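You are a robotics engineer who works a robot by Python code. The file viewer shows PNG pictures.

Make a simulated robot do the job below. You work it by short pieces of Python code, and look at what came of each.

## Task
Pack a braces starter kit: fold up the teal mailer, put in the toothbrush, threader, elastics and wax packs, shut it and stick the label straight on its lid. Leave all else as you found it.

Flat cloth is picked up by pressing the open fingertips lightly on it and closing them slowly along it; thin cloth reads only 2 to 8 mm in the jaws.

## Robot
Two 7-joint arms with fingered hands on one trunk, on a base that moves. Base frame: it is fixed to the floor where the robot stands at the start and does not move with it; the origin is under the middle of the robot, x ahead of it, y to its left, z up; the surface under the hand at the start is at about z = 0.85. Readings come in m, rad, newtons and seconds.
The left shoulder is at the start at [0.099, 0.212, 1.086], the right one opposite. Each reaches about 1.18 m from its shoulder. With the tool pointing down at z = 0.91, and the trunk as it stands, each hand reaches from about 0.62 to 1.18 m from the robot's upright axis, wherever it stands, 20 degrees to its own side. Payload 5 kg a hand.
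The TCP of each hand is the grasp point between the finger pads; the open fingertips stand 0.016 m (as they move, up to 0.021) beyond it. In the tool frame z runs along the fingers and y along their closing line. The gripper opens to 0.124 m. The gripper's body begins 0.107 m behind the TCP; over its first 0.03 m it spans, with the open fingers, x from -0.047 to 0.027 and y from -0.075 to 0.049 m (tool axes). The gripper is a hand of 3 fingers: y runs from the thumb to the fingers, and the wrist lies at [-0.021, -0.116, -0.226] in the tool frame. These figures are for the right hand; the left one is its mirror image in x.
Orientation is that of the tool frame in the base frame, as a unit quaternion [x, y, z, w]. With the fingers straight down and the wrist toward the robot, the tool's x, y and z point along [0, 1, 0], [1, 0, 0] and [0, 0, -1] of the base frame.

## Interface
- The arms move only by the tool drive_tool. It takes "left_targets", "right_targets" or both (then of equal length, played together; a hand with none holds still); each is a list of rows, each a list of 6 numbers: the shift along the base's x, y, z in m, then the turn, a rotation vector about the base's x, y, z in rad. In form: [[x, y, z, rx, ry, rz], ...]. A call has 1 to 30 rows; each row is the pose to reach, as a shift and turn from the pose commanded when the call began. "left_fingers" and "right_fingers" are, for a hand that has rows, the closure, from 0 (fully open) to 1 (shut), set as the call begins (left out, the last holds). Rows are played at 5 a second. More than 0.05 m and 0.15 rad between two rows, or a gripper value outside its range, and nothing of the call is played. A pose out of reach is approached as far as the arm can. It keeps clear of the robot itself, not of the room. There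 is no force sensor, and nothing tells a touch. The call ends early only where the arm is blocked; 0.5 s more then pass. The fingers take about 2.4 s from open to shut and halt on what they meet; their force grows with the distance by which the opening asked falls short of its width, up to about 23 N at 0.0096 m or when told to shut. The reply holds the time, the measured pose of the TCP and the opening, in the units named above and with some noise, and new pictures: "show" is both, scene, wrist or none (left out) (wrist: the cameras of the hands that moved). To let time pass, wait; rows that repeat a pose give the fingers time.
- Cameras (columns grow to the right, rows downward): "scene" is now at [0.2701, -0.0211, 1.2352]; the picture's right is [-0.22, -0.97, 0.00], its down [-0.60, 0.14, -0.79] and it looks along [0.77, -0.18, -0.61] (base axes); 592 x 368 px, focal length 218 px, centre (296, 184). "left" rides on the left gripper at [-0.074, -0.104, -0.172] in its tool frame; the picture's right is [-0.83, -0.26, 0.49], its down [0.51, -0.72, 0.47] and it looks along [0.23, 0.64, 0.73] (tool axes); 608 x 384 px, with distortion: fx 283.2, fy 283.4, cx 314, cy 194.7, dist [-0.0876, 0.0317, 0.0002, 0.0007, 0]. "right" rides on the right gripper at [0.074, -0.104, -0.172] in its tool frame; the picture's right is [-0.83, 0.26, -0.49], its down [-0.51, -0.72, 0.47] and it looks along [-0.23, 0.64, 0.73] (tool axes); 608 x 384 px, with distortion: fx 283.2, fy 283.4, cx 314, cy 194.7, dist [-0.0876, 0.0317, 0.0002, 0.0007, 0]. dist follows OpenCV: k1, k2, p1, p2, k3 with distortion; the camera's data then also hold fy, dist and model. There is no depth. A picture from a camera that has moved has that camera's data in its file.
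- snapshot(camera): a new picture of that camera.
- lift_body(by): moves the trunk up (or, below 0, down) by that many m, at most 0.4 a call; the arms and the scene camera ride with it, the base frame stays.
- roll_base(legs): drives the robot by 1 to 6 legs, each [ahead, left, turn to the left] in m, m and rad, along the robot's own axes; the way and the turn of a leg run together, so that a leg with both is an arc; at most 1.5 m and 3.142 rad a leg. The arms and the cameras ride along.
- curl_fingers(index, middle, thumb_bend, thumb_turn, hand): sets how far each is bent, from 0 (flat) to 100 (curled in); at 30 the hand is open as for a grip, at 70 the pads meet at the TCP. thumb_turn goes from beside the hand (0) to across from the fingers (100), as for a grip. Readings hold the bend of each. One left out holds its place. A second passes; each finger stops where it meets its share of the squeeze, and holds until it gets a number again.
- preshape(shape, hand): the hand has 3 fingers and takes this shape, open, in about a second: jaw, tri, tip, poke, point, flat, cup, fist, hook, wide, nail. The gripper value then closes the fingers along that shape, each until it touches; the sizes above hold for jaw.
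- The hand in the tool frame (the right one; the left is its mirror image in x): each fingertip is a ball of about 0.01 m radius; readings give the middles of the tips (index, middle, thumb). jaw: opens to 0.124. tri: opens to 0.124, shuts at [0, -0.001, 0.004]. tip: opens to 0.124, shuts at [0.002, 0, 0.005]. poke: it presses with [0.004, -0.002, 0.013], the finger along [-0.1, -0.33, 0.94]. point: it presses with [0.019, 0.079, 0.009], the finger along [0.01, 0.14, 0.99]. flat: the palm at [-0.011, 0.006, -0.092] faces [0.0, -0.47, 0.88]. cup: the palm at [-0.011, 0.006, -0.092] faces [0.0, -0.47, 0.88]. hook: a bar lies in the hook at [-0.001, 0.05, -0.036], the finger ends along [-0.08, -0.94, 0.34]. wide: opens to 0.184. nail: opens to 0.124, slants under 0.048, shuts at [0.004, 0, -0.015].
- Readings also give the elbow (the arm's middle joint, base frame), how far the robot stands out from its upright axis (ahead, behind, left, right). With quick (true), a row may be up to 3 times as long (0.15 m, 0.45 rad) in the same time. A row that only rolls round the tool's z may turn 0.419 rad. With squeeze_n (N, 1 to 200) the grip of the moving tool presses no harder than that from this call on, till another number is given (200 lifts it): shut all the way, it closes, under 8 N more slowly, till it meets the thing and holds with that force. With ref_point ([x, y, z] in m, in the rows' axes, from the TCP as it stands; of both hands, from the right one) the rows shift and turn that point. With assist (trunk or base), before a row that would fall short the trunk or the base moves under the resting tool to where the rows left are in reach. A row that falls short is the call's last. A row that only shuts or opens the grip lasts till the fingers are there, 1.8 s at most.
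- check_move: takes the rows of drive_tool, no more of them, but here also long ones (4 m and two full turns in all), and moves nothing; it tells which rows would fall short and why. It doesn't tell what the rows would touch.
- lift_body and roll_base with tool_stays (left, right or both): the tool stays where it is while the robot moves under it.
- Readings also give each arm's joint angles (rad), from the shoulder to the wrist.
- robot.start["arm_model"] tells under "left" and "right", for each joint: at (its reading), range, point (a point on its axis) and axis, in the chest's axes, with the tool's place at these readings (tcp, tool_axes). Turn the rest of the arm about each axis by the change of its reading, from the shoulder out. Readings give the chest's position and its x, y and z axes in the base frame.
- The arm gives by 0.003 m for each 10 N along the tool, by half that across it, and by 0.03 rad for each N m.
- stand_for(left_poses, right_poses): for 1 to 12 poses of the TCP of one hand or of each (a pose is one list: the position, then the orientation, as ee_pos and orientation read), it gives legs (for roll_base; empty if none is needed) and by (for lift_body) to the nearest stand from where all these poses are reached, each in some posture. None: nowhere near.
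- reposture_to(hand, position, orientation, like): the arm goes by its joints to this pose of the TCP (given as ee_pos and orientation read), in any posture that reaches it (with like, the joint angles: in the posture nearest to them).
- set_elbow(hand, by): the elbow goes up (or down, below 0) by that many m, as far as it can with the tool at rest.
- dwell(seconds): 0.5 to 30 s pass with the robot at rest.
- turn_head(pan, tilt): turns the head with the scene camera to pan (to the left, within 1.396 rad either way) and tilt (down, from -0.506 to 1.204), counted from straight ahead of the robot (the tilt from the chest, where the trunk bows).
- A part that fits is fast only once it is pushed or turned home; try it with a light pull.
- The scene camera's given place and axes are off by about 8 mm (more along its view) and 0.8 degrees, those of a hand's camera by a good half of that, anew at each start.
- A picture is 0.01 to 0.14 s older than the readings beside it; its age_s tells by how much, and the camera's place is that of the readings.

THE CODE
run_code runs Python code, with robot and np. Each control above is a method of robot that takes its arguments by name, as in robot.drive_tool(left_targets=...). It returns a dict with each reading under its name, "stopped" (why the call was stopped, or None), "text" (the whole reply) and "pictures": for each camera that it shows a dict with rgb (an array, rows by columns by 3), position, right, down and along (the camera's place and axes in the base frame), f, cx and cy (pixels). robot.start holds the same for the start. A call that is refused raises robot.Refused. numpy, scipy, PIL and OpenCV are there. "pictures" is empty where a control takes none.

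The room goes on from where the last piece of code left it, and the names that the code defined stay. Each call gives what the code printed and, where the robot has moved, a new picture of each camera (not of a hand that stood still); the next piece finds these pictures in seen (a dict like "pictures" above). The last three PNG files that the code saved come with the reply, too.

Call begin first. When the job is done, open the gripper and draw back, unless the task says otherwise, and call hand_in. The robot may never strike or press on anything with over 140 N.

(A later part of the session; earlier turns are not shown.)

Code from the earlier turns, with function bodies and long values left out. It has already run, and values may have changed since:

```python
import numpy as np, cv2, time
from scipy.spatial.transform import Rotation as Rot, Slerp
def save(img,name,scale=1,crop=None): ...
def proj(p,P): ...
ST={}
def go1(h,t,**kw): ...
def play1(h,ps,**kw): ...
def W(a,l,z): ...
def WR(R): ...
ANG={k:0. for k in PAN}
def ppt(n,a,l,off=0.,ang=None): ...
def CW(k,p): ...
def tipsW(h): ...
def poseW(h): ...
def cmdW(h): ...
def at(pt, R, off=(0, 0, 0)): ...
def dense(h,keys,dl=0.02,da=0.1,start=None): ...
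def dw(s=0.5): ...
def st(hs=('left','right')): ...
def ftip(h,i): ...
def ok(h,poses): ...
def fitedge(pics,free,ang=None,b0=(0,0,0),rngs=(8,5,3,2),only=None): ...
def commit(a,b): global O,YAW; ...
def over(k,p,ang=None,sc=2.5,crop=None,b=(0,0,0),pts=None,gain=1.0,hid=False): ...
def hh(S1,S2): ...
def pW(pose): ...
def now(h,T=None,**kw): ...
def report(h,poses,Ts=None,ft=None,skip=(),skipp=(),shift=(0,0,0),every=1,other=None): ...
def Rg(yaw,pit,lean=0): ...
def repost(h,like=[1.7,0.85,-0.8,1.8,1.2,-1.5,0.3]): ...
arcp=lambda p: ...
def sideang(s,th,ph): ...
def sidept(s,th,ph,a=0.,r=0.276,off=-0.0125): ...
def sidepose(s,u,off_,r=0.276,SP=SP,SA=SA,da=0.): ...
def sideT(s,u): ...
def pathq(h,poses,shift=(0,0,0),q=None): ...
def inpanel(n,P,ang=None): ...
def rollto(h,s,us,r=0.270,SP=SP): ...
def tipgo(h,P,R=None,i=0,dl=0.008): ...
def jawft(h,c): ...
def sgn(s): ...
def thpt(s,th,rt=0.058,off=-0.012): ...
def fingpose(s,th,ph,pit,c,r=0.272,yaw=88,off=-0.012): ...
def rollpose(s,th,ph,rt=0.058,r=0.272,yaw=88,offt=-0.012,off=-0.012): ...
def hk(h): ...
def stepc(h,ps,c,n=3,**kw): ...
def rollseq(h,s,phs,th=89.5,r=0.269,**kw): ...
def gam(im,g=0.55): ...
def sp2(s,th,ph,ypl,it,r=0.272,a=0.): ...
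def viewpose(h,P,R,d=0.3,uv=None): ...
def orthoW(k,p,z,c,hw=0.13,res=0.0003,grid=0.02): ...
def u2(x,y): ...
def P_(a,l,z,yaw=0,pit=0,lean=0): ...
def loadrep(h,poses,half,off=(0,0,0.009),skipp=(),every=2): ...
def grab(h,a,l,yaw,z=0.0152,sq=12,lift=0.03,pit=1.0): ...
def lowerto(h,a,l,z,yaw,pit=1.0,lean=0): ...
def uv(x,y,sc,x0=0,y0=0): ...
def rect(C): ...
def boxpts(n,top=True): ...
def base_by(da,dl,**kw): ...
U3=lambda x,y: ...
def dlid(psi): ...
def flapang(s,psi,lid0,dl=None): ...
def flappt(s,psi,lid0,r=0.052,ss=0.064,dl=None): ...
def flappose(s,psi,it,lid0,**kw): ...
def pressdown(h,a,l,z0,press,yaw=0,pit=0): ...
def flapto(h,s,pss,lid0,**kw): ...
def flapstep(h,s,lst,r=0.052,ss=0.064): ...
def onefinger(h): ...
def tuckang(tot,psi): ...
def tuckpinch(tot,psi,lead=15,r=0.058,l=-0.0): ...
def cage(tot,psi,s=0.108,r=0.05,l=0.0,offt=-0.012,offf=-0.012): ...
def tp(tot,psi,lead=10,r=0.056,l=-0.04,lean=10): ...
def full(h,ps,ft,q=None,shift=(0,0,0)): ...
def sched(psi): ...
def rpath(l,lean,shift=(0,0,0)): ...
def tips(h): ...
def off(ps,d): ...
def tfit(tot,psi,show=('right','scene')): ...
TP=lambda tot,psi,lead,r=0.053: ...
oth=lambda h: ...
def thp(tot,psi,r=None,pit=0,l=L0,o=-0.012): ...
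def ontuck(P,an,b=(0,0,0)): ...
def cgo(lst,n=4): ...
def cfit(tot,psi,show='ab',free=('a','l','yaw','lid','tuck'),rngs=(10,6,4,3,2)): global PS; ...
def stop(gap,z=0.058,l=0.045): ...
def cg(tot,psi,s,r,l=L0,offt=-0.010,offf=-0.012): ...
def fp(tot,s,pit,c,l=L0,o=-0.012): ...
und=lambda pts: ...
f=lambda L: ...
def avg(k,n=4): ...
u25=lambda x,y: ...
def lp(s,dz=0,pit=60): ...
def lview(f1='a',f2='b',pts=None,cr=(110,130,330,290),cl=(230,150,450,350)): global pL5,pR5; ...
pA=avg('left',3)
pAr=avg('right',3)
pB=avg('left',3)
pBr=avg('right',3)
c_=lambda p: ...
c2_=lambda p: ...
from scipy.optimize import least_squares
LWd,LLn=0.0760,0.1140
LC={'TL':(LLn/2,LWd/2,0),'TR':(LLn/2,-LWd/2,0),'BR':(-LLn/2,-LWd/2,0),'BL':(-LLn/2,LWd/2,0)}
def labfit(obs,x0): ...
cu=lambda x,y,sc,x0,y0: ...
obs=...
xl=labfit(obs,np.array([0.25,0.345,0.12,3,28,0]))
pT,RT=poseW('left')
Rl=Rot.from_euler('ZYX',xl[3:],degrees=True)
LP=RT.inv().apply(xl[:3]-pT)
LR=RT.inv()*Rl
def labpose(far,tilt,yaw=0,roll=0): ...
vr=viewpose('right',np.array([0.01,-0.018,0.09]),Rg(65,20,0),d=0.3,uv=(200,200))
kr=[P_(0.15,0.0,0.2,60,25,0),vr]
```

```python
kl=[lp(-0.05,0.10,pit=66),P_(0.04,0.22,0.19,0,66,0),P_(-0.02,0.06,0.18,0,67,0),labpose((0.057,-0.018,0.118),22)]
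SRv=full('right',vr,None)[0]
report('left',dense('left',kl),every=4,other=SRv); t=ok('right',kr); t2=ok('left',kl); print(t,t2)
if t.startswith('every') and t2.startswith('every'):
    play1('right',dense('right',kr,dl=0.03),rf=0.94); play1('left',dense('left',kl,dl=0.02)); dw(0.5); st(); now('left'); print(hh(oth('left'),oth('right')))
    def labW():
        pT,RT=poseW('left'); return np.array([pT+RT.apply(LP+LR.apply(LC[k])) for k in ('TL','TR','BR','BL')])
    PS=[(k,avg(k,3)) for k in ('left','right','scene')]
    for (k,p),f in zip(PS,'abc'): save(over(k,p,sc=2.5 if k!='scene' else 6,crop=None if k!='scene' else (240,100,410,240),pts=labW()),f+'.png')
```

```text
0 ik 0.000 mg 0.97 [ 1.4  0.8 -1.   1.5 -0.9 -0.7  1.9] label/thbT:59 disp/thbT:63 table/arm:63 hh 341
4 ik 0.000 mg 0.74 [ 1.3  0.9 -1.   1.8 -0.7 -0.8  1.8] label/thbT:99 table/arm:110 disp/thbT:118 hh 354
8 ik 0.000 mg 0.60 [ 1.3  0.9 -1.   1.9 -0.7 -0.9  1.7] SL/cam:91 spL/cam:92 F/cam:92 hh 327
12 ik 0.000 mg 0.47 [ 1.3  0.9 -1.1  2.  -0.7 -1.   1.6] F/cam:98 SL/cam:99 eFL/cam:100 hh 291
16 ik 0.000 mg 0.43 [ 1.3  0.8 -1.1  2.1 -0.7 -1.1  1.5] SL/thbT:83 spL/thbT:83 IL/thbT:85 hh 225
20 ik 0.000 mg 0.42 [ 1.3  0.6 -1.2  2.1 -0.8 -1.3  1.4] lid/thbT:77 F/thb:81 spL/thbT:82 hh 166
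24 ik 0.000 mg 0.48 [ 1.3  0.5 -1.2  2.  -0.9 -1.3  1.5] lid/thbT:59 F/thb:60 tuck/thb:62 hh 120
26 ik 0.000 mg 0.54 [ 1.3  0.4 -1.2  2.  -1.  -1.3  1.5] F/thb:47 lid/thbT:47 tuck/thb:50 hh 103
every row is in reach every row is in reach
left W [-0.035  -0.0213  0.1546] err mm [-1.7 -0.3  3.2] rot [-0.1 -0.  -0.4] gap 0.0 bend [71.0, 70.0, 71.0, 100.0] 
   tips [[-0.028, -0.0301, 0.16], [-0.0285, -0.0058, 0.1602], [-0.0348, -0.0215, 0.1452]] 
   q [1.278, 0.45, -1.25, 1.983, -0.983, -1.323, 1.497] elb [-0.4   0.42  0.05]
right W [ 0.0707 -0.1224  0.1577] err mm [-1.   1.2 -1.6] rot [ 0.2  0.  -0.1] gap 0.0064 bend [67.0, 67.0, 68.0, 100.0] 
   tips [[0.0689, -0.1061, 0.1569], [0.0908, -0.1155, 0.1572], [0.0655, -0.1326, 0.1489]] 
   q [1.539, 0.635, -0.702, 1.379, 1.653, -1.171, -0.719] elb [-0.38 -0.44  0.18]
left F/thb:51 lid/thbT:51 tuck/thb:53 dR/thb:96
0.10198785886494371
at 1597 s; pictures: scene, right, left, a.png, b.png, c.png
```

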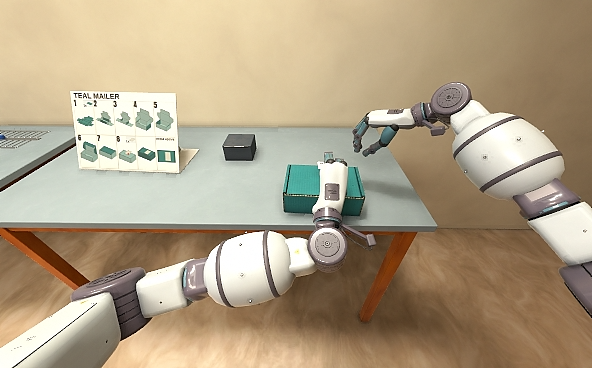

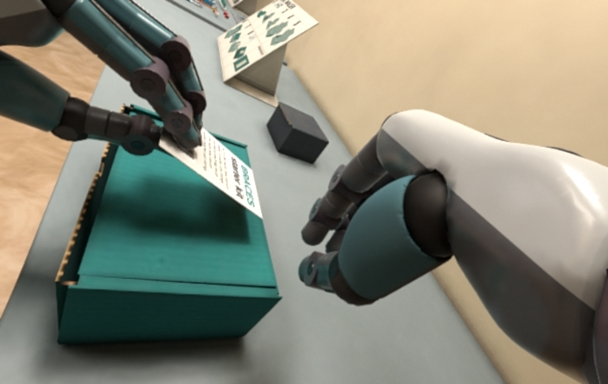

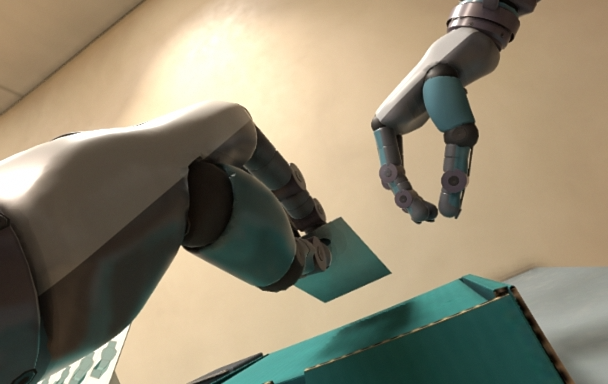

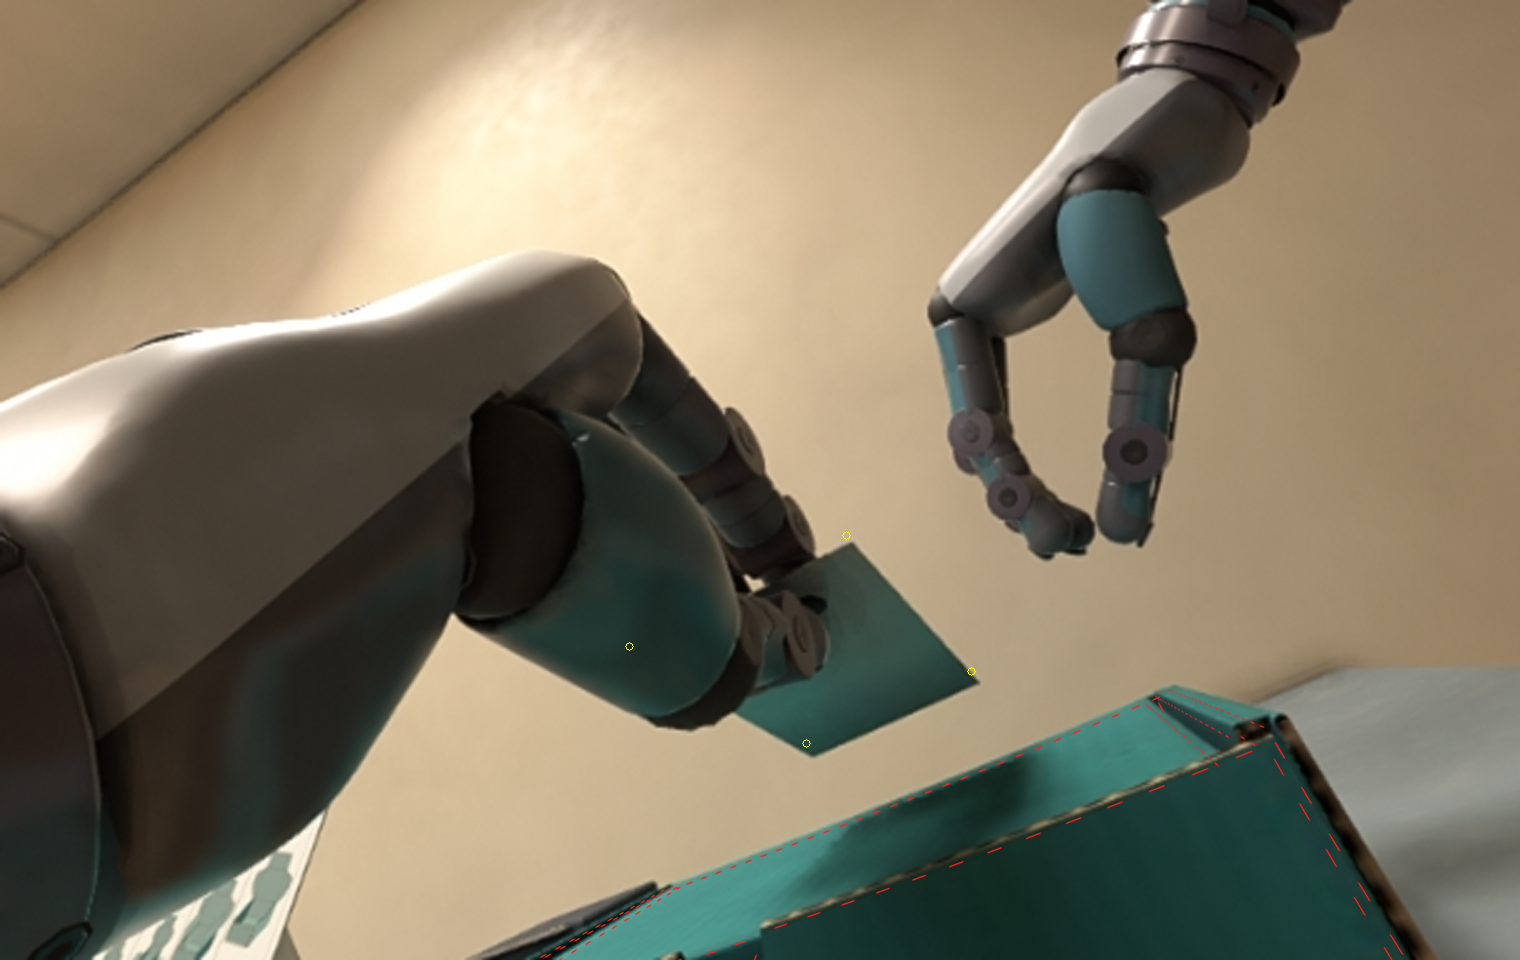

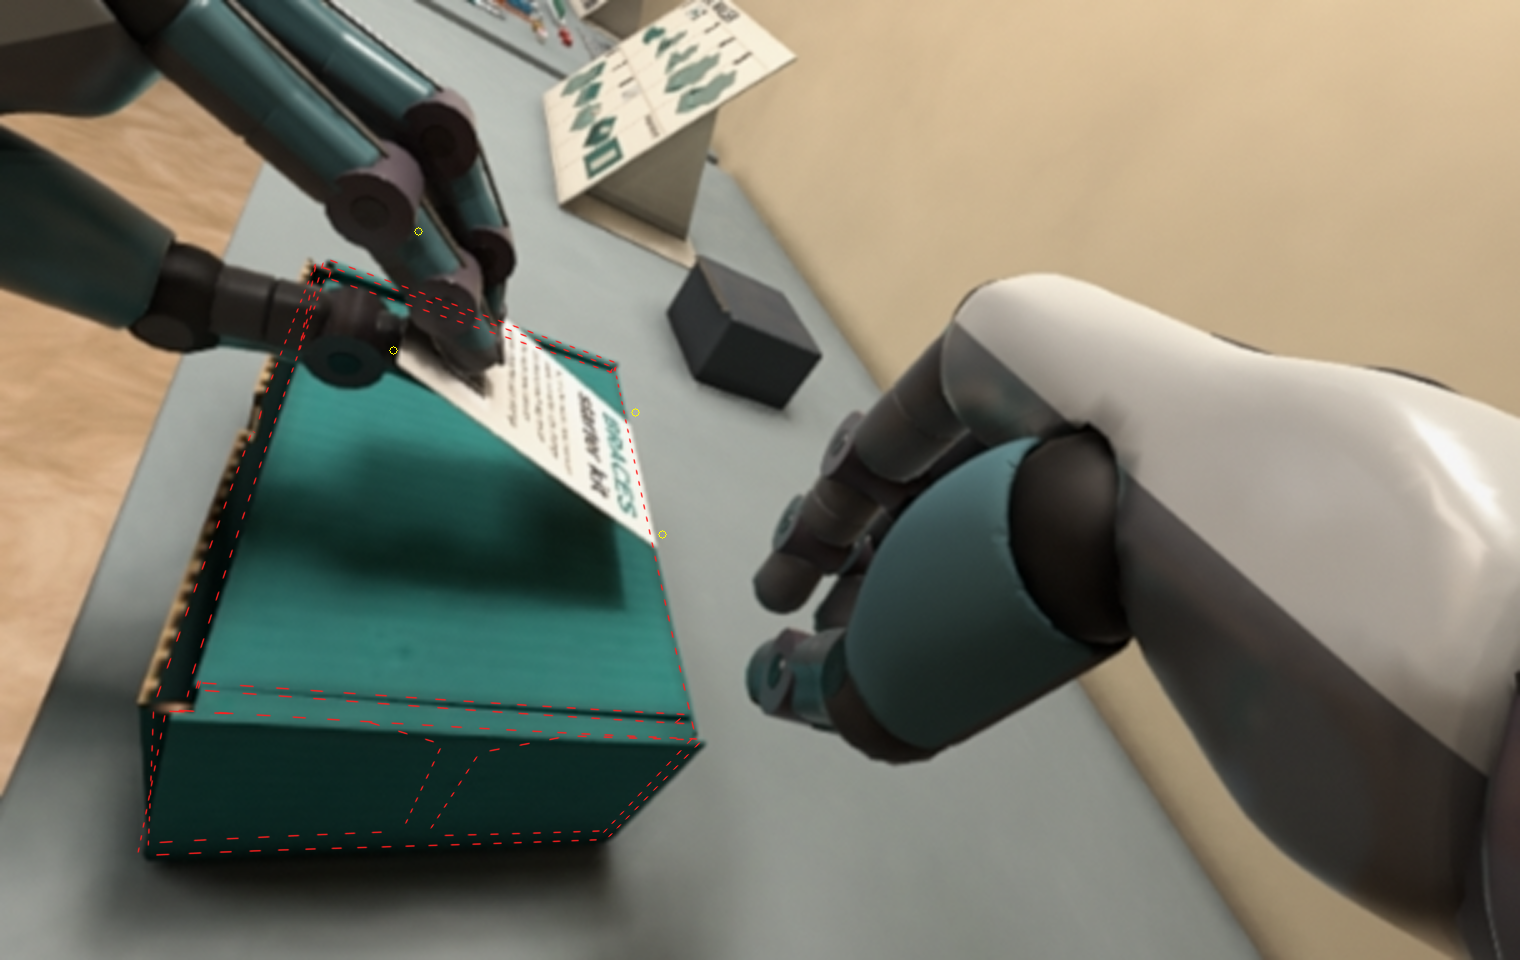

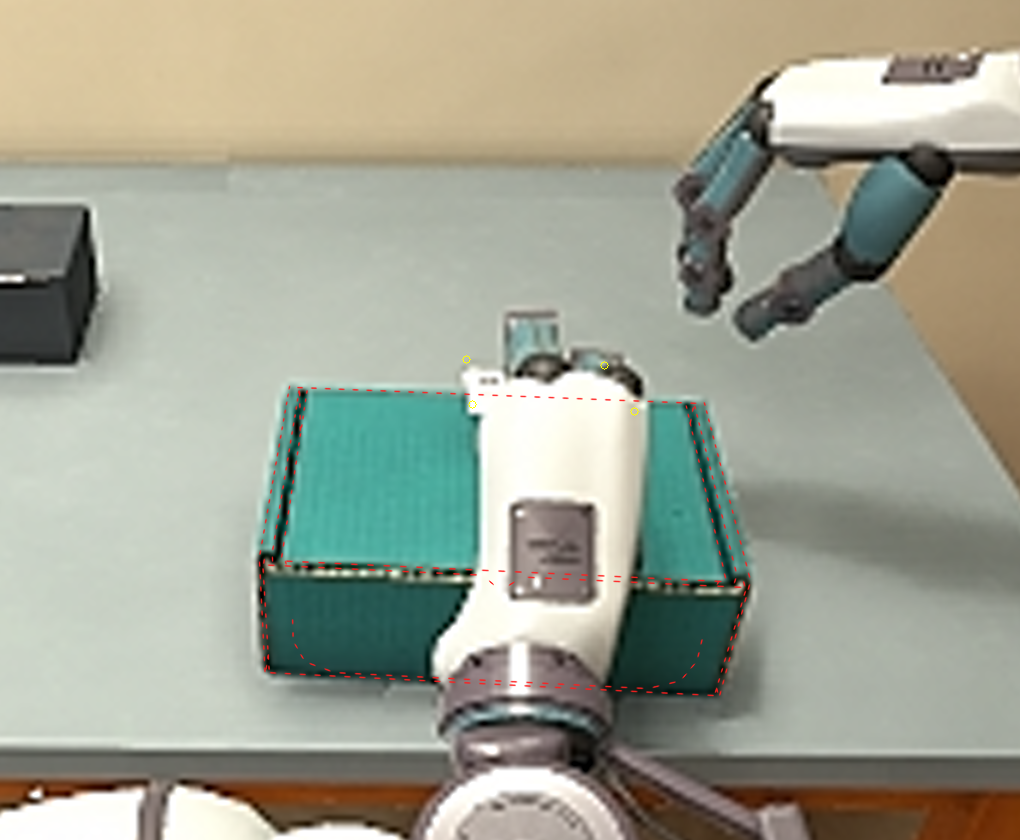

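```python
def labfit(obs,x0):
    def res_(x):
        R=Rot.from_euler('ZYX',x[3:],degrees=True)
        return np.concatenate([np.ravel(proj(q,x[:3]+R.apply(LC[k])))[:2]-np.array(u_) for q,k,u_ in obs])
    r=least_squares(res_,x0,x_scale=[.01,.01,.01,5,5,5]); R=Rot.from_euler('ZYX',r.x[3:],degrees=True)
    print('label c',r.x[:3].round(4),'yaw,pitch,roll',r.x[3:].round(1),'res',r.fun.round(1)); print({k:(r.x[:3]+R.apply(LC[k])).round(4).tolist() for k in LC}); return r.x
def setlab(xl):
    global LP,LR
    pT,RT=poseW('left'); Rl=Rot.from_euler('ZYX',xl[3:],degrees=True); LP=RT.inv().apply(xl[:3]-pT); LR=RT.inv()*Rl
a_,b_=fitedge(PS,['a','l','yaw','lid','F','B'],dict(ANG),(0,0,0),rngs=(6,4,3,2)); commit(a_,b_)
qL,qR,qS=[CW(k,p) for k,p in PS]
obs=[(qL,'BR',u25(852,542)),(qL,'TR',u25(980,683)),(qL,'TL',u25(813,757)),(qR,'BR',u25(397,360)),(qR,'TR',u25(655,545)),(qR,'TL',u25(626,418))]
xl=labfit(obs,np.array([0,-0.018,0.14,0,22,0])); setlab(xl)
print(ppt('lid',0.159,0,-0.0015),ppt('lid',0.310,0,-0.0015))
save(over('right',PS[1][1],sc=4,crop=(30,70,330,360),pts=labW()),'b.png')
```

```text
edgefit {'a': -0.2, 'l': -2.5, 'yaw': 0.1, 'lid': 91.2, 'F': 86.3, 'B': 89.5} n 569 med 0.45
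O [ 0.6842 -0.2167  0.85  ] YAW -14.89 {'F': 86.3, 'B': 89.5, 'lid': 91.2, 'tuck': 88.0, 'eFL': 90.0, 'eBL': 90.0, 'SL': 90.0, 'spL': 90.0, 'IL': 90.0, 'dL': 93.8, 'eFR': 90.0, 'eBR': 90.0, 'SR': 90.0, 'spR': 90.0, 'IR': 90.0, 'dR': 90.0}
label c [ 0.0031 -0.0168  0.1385] yaw,pitch,roll [-0.3 23.8 -0.3] res [ 0.4 -0.3 -0.6  0.4 -0.7 -0.1 -0.4 -0.3  0.  -0.2  0.8  1.5]
{'TL': [0.0553, 0.0209, 0.1153], 'TR': [0.0551, -0.0551, 0.1157], 'BR': [-0.0492, -0.0545, 0.1617], 'BL': [-0.049, 0.0215, 0.1613]}
[0.0768 0.     0.086 ] [-0.0742  0.      0.0843]
at 1597 s; pictures: b.png
```

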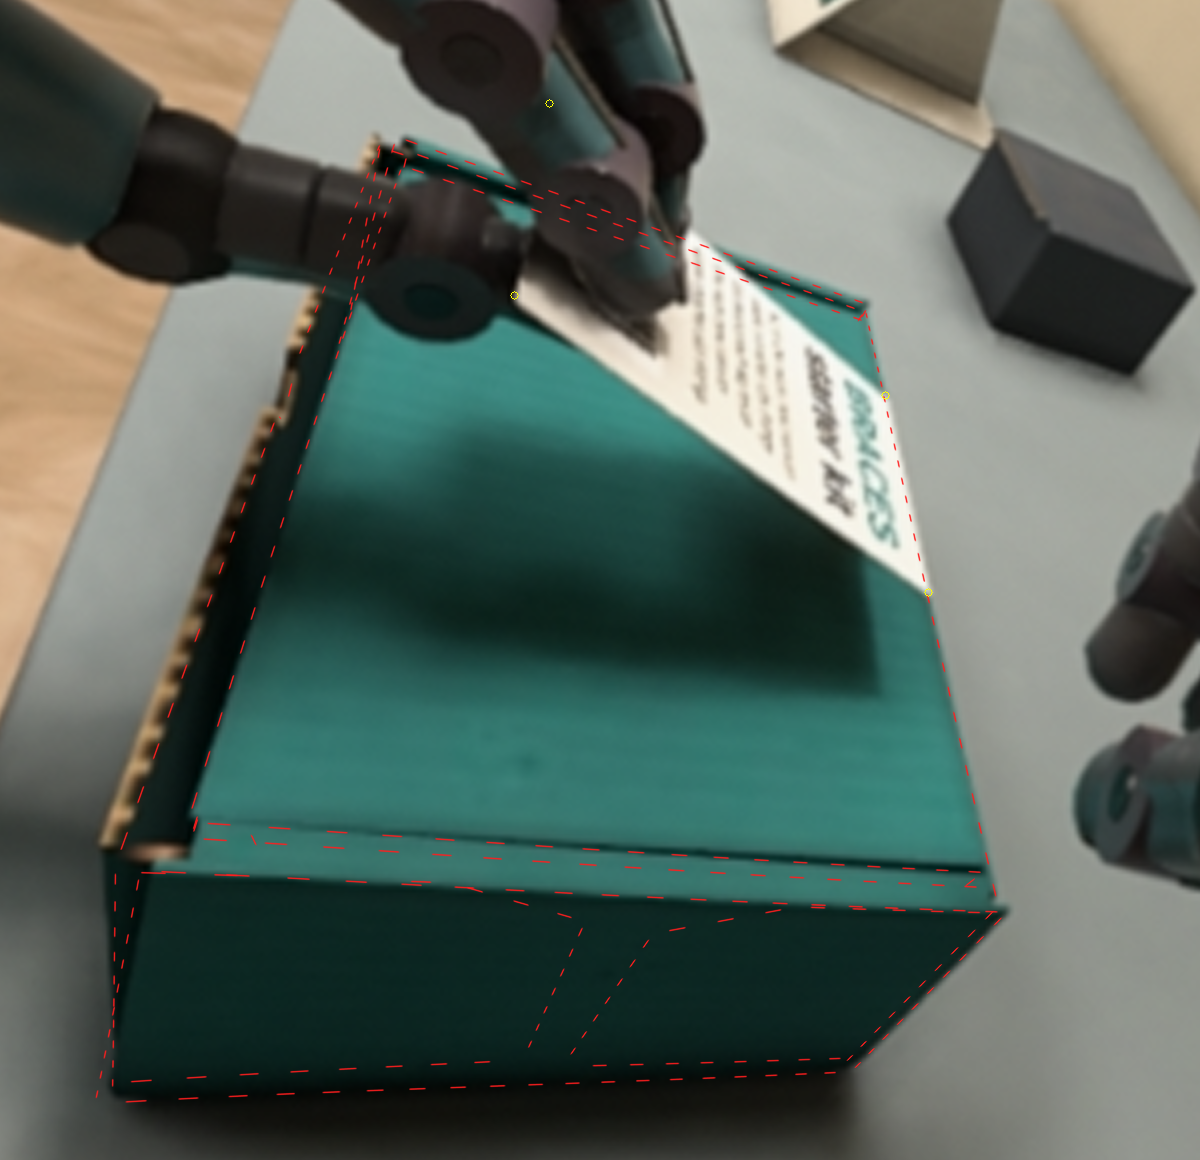

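```python
def lgo(far,tilt,yaw=0,roll=0,dl=0.005):
    ps=labpose(far,tilt,yaw,roll); e=poseW('left')[0]-cmdW('left')[0]
    go1('left',off(ps,-0.7*e),dl=dl,da=0.03); dw(0.5); print(labW().round(4).tolist())
lgo((0.058,-0.018,0.092),21); now('left')
PS=[(k,avg(k,3)) for k in ('left','right','scene')]
save(over('right',PS[1][1],sc=4,crop=(30,70,330,360),pts=labW()),'b.png'); save(over('left',PS[0][1],sc=4,crop=(250,150,550,384),pts=labW()),'a.png')
```

```text
[[0.0574, 0.0179, 0.0891], [0.0568, -0.0581, 0.0891], [-0.0496, -0.0572, 0.13], [-0.0489, 0.0188, 0.13]]
left F/thb:18 lid/thb:19 tuck/thb:20 dR/idxT:80
at 1599 s; pictures: scene, left, b.png, a.png
```

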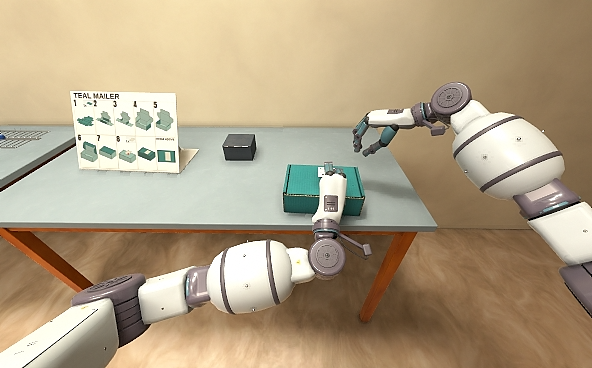

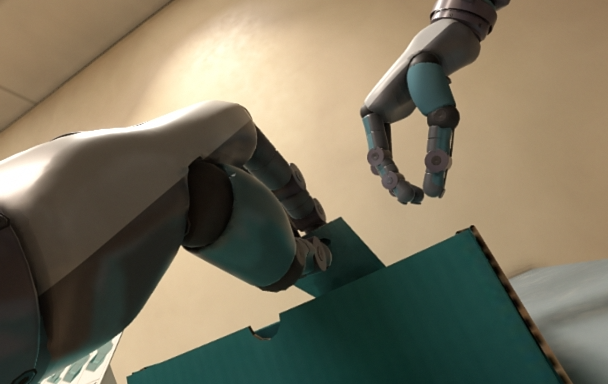

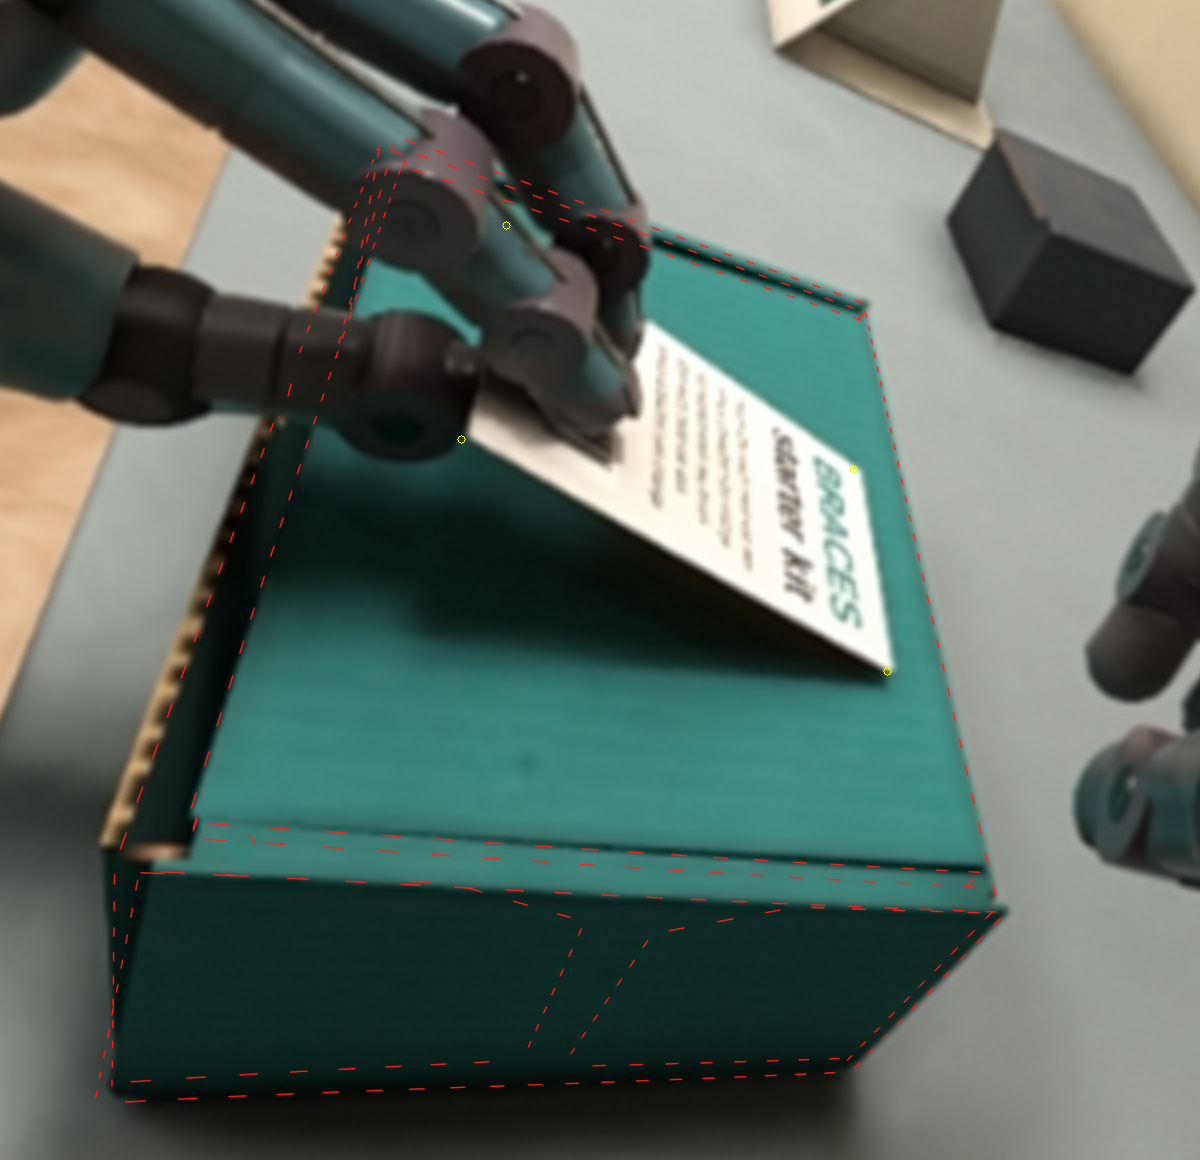

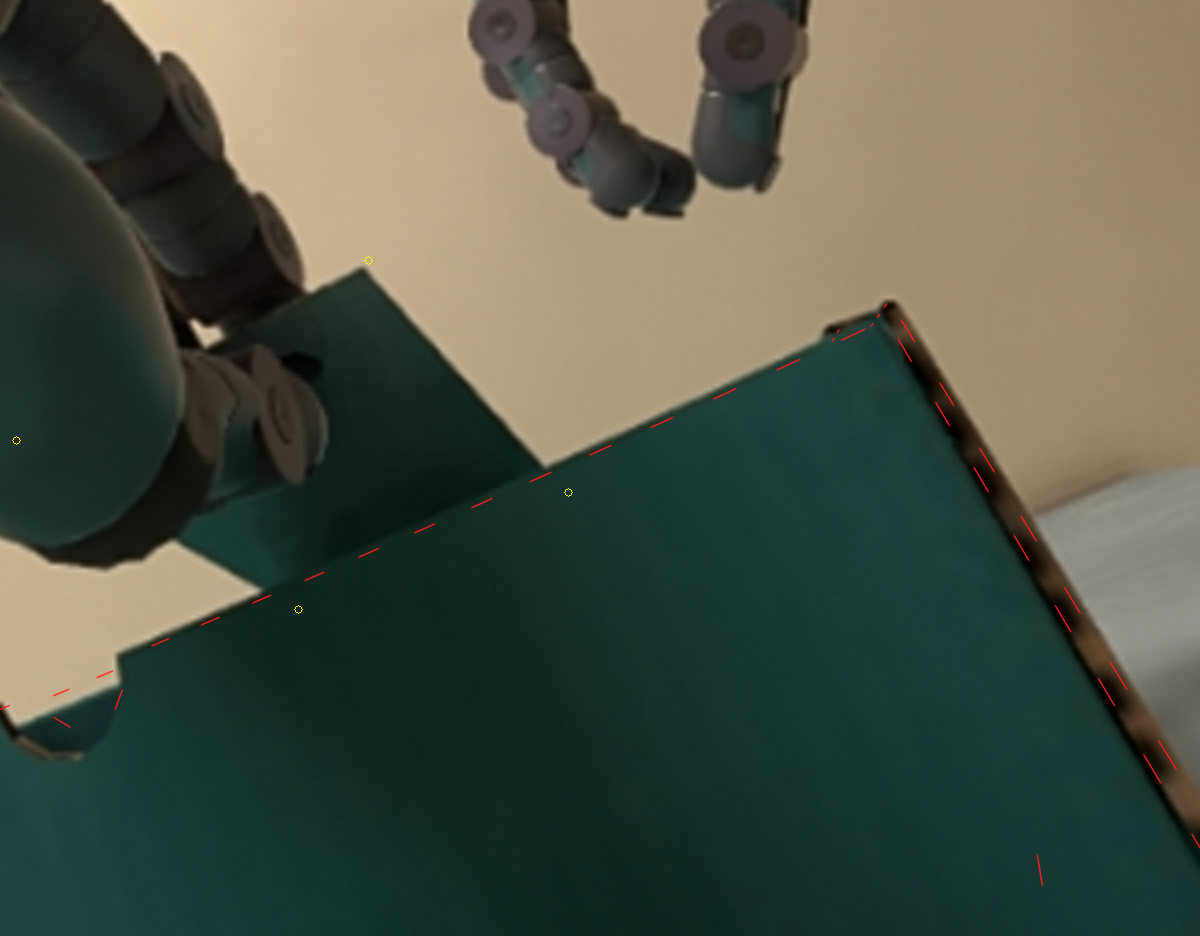

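```python
lgo((0.0575,-0.018,0.0845),19.5,yaw=0.0,dl=0.002); now('left'); st(['left'])
PS=[(k,avg(k,3)) for k in ('right','scene')]
save(over('right',PS[0][1],sc=4,crop=(30,70,330,360),pts=labW()),'b.png'); save(orthoW('right',PS[0][1],0.086,(0,0),hw=0.135),'a.png')
ftr=jawft('right',0.72)
for yaw in (85,95,99):
    R=Rg(yaw,2,0); print(yaw,R.apply(ftr).round(4).tolist())
    ps=at(np.array([0.045,-0.018,0.0905+0.0125]),R,(ftr[0]+ftr[2])/2); report('right',[ps],ft=ftr,other=oth('left'))
```

```text
[[0.0578, 0.0191, 0.0859], [0.0575, -0.0569, 0.0857], [-0.0501, -0.0566, 0.1234], [-0.0498, 0.0194, 0.1236]]
left F/thb:10 lid/thb:12 tuck/thb:13 dR/idxT:78
left W [-0.0352 -0.0209  0.1177] err mm [-1.4 -1.7  0.6] rot [ 0.1 -0.2 -0.2] gap 0.0 bend [71.0, 70.0, 71.0, 100.0] 
   tips [[-0.0287, -0.0297, 0.1236], [-0.0291, -0.0054, 0.1239], [-0.0343, -0.021, 0.1083]] 
   q [1.243, 0.45, -1.297, 1.902, -1.138, -1.309, 1.618] elb [-0.41  0.43  0.04]
85 [[-0.0065, 0.0284, -0.0035], [0.0184, 0.0263, -0.0045], [-0.0024, -0.0273, -0.0045]]
0 ik 0.000 mg 0.58 [ 1.7  0.4 -0.9  1.2  1.6 -1.4 -0.9] lid/midT:6 B/midT:8 dR/thb:55 hh 55
95 [[-0.0114, 0.0268, -0.0035], [0.0135, 0.029, -0.0045], [0.0024, -0.0273, -0.0045]]
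0 ik 0.000 mg 0.48 [ 1.7  0.4 -0.9  1.1  1.6 -1.5 -1.1] lid/midT:6 B/midT:11 dR/thb:55 hh 49
99 [[-0.0132, 0.026, -0.0035], [0.0115, 0.0299, -0.0045], [0.0043, -0.0271, -0.0045]]
0 ik 0.000 mg 0.44 [ 1.7  0.4 -0.9  1.1  1.7 -1.6 -1.1] lid/midT:6 B/midT:12 dR/thb:56 hh 46
at 1601 s; pictures: scene, left, b.png, a.png
```

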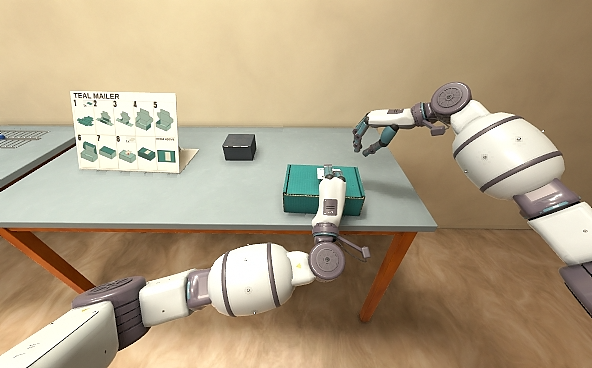

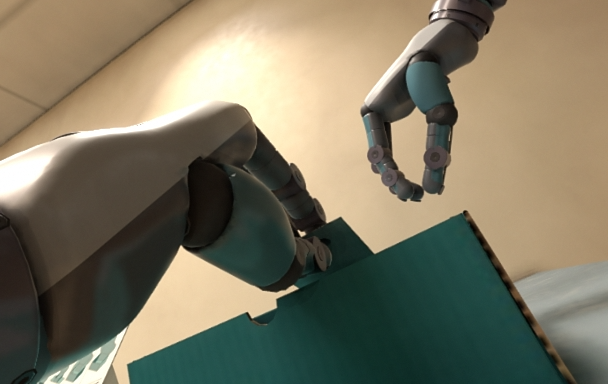

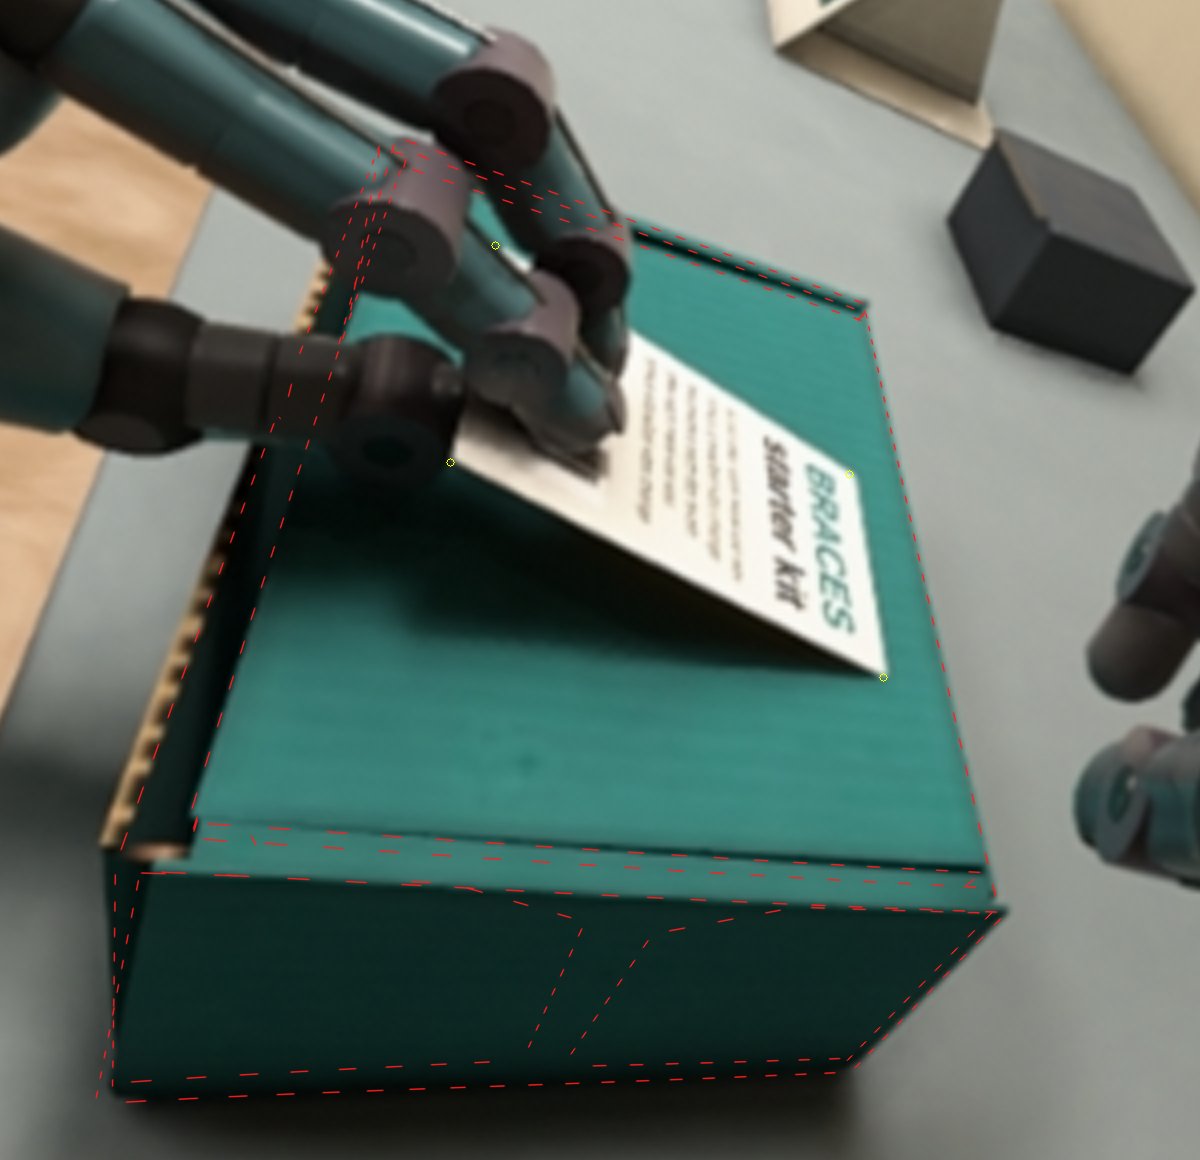

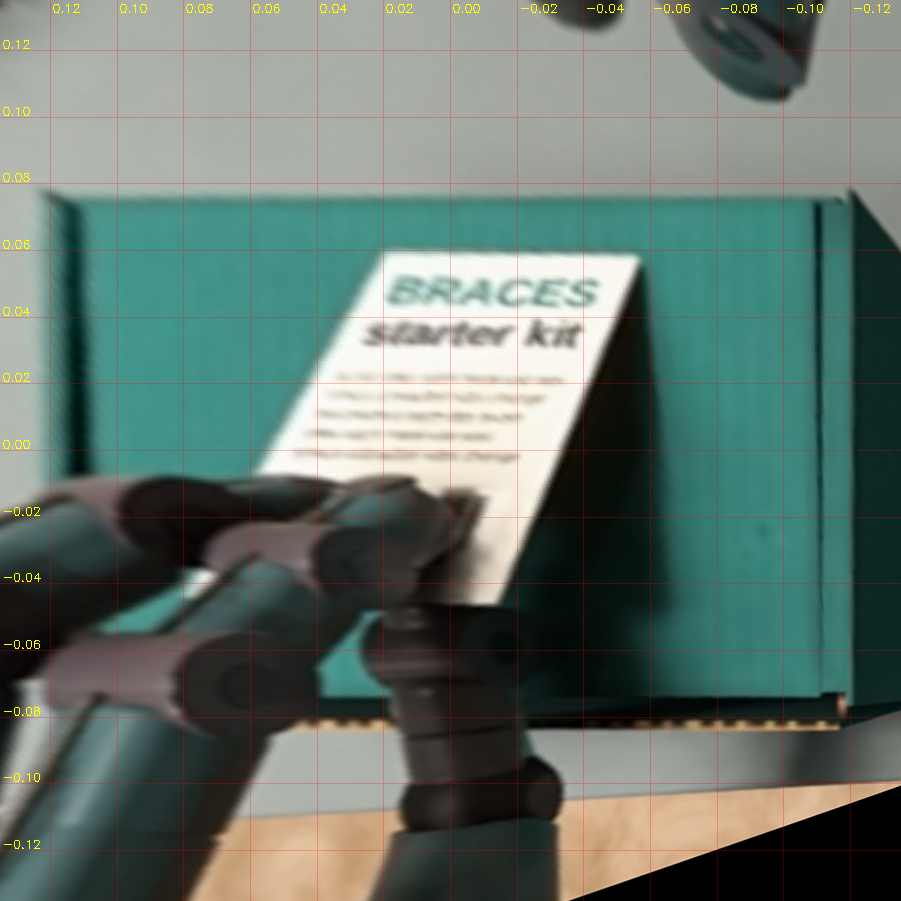

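```python
lgo((0.057,-0.018,0.083),19.0,yaw=0.6,dl=0.002)
RP_=Rg(80,1,-6); print(RP_.apply(ftr).round(4).tolist())
def pin(a,z,l=-0.018):
    f=np.array([ftip('right',i) for i in (0,2)]).mean(0) if abs(ST['right_finger_gap']-0.035)<0.008 else (ftr[0]+ftr[2])/2
    return at(np.array([a,l,z]),RP_,(ftr[0]+ftr[2])/2)
kr=[pin(0.065,0.14,-0.05),pin(0.05,0.125),pin(0.0495,0.108)]
report('right',dense('right',kr),ft=ftr,every=3,other=oth('left')); t=ok('right',kr); print(t)
if t.startswith('every'):
    play1('right',dense('right',kr,dl=0.02),rf=0.72); dw(0.5); st(['right'])
    PS=[(k,avg(k,2)) for k in ('right','scene')]
    save(over('right',PS[0][1],sc=2.5,pts=np.vstack([labW(),tipsW('right')])),'b.png')
```

```text
[[0.0567, 0.0202, 0.0833], [0.0574, -0.0558, 0.0832], [-0.0504, -0.057, 0.1201], [-0.0512, 0.019, 0.1203]]
[[-0.0035, 0.0287, -0.0049], [0.021, 0.0244, -0.0033], [-0.0044, -0.0272, -0.004]]
0 ik 0.000 mg 0.79 [ 1.6  0.6 -0.7  1.4  1.6 -1.2 -0.7] SR/thbT:49 spR/thbT:49 IR/thbT:50 hh 100
3 ik 0.000 mg 0.66 [ 1.7  0.5 -0.9  1.3  1.5 -1.3 -0.8] lid/thbT:45 B/thbT:47 dR/thbT:48 hh 80
6 ik 0.000 mg 0.65 [ 1.7  0.5 -0.9  1.3  1.5 -1.4 -0.7] lid/idxT:28 B/midT:30 dR/thbT:64 hh 60
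7 ik 0.000 mg 0.67 [ 1.7  0.5 -0.9  1.4  1.5 -1.3 -0.8] lid/idxT:11 B/midT:13 dR/thbT:57 hh 57
every row is in reach
right W [ 0.0534 -0.0204  0.1136] err mm [-0.  -1.6  1.2] rot [0.2 0.  0.1] gap 0.0323 bend [59.0, 59.0, 59.0, 100.0] 
   tips [[0.0499, 0.0084, 0.1085], [0.0736, 0.0032, 0.1107], [0.0487, -0.0482, 0.1088]] 
   q [1.672, 0.476, -0.923, 1.353, 1.471, -1.339, -0.759] elb [-0.33 -0.37  0.21]
at 1605 s; pictures: scene, right, left, b.png
```

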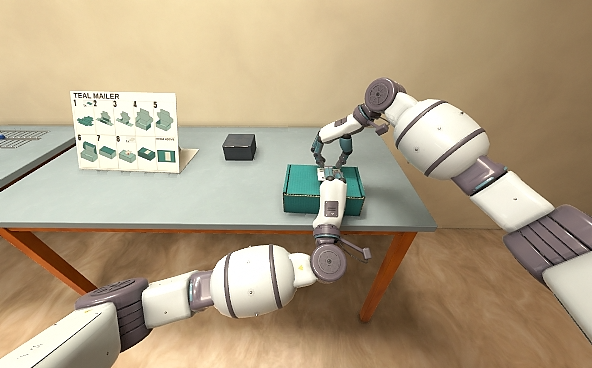

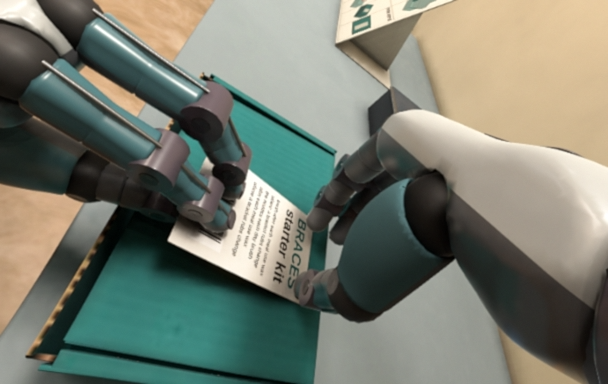

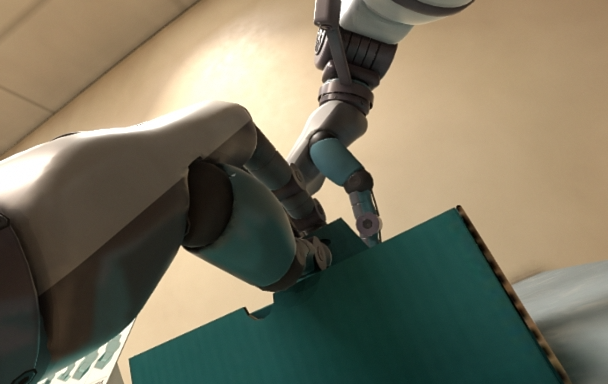

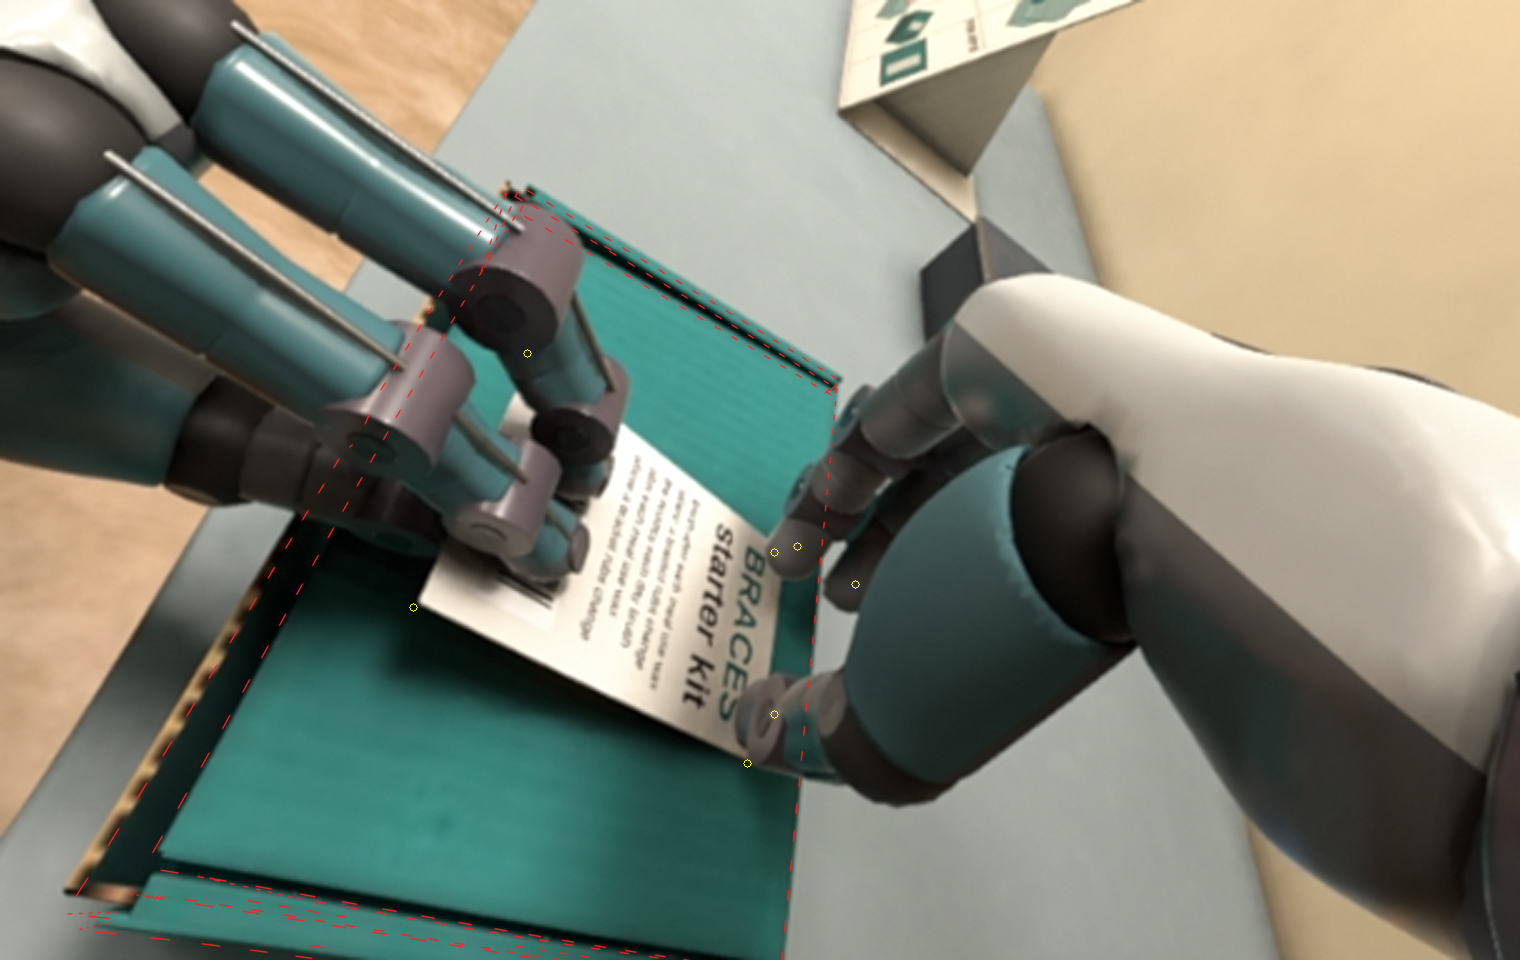

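```python
for z in (0.103,0.1005,0.098):
    go1('right',pin(0.0475,z,-0.0165),dl=0.0015); dw(0.5); print(z,((poseW('right')[0]-cmdW('right')[0])*1000).round(1),tipsW('right').round(4).tolist(),((poseW('left')[0]-cmdW('left')[0])*1000).round(1))
PS=[(k,avg(k,2)) for k in ('right','left')]
save(over('right',PS[0][1],sc=2.5,pts=np.vstack([labW(),tipsW('right')])),'b.png')
```

```text
0.103 [-0.7 -0.4  0.2] [[0.0472, 0.0111, 0.1025], [0.0709, 0.0059, 0.1047], [0.046, -0.0455, 0.1028]] [-1.  -1.1  0.5]
0.1005 [-0.4  0.3  3.1] [[0.0476, 0.0118, 0.1028], [0.0712, 0.0065, 0.105], [0.0462, -0.045, 0.1044]] [-1.1 -1.   0.5]
0.098 [-0.9  0.1  5.5] [[0.0477, 0.0108, 0.1024], [0.0707, 0.0063, 0.1048], [0.0459, -0.0451, 0.1045]] [-1.4 -1.1  0.6]
at 1609 s; pictures: scene, right, b.png
```

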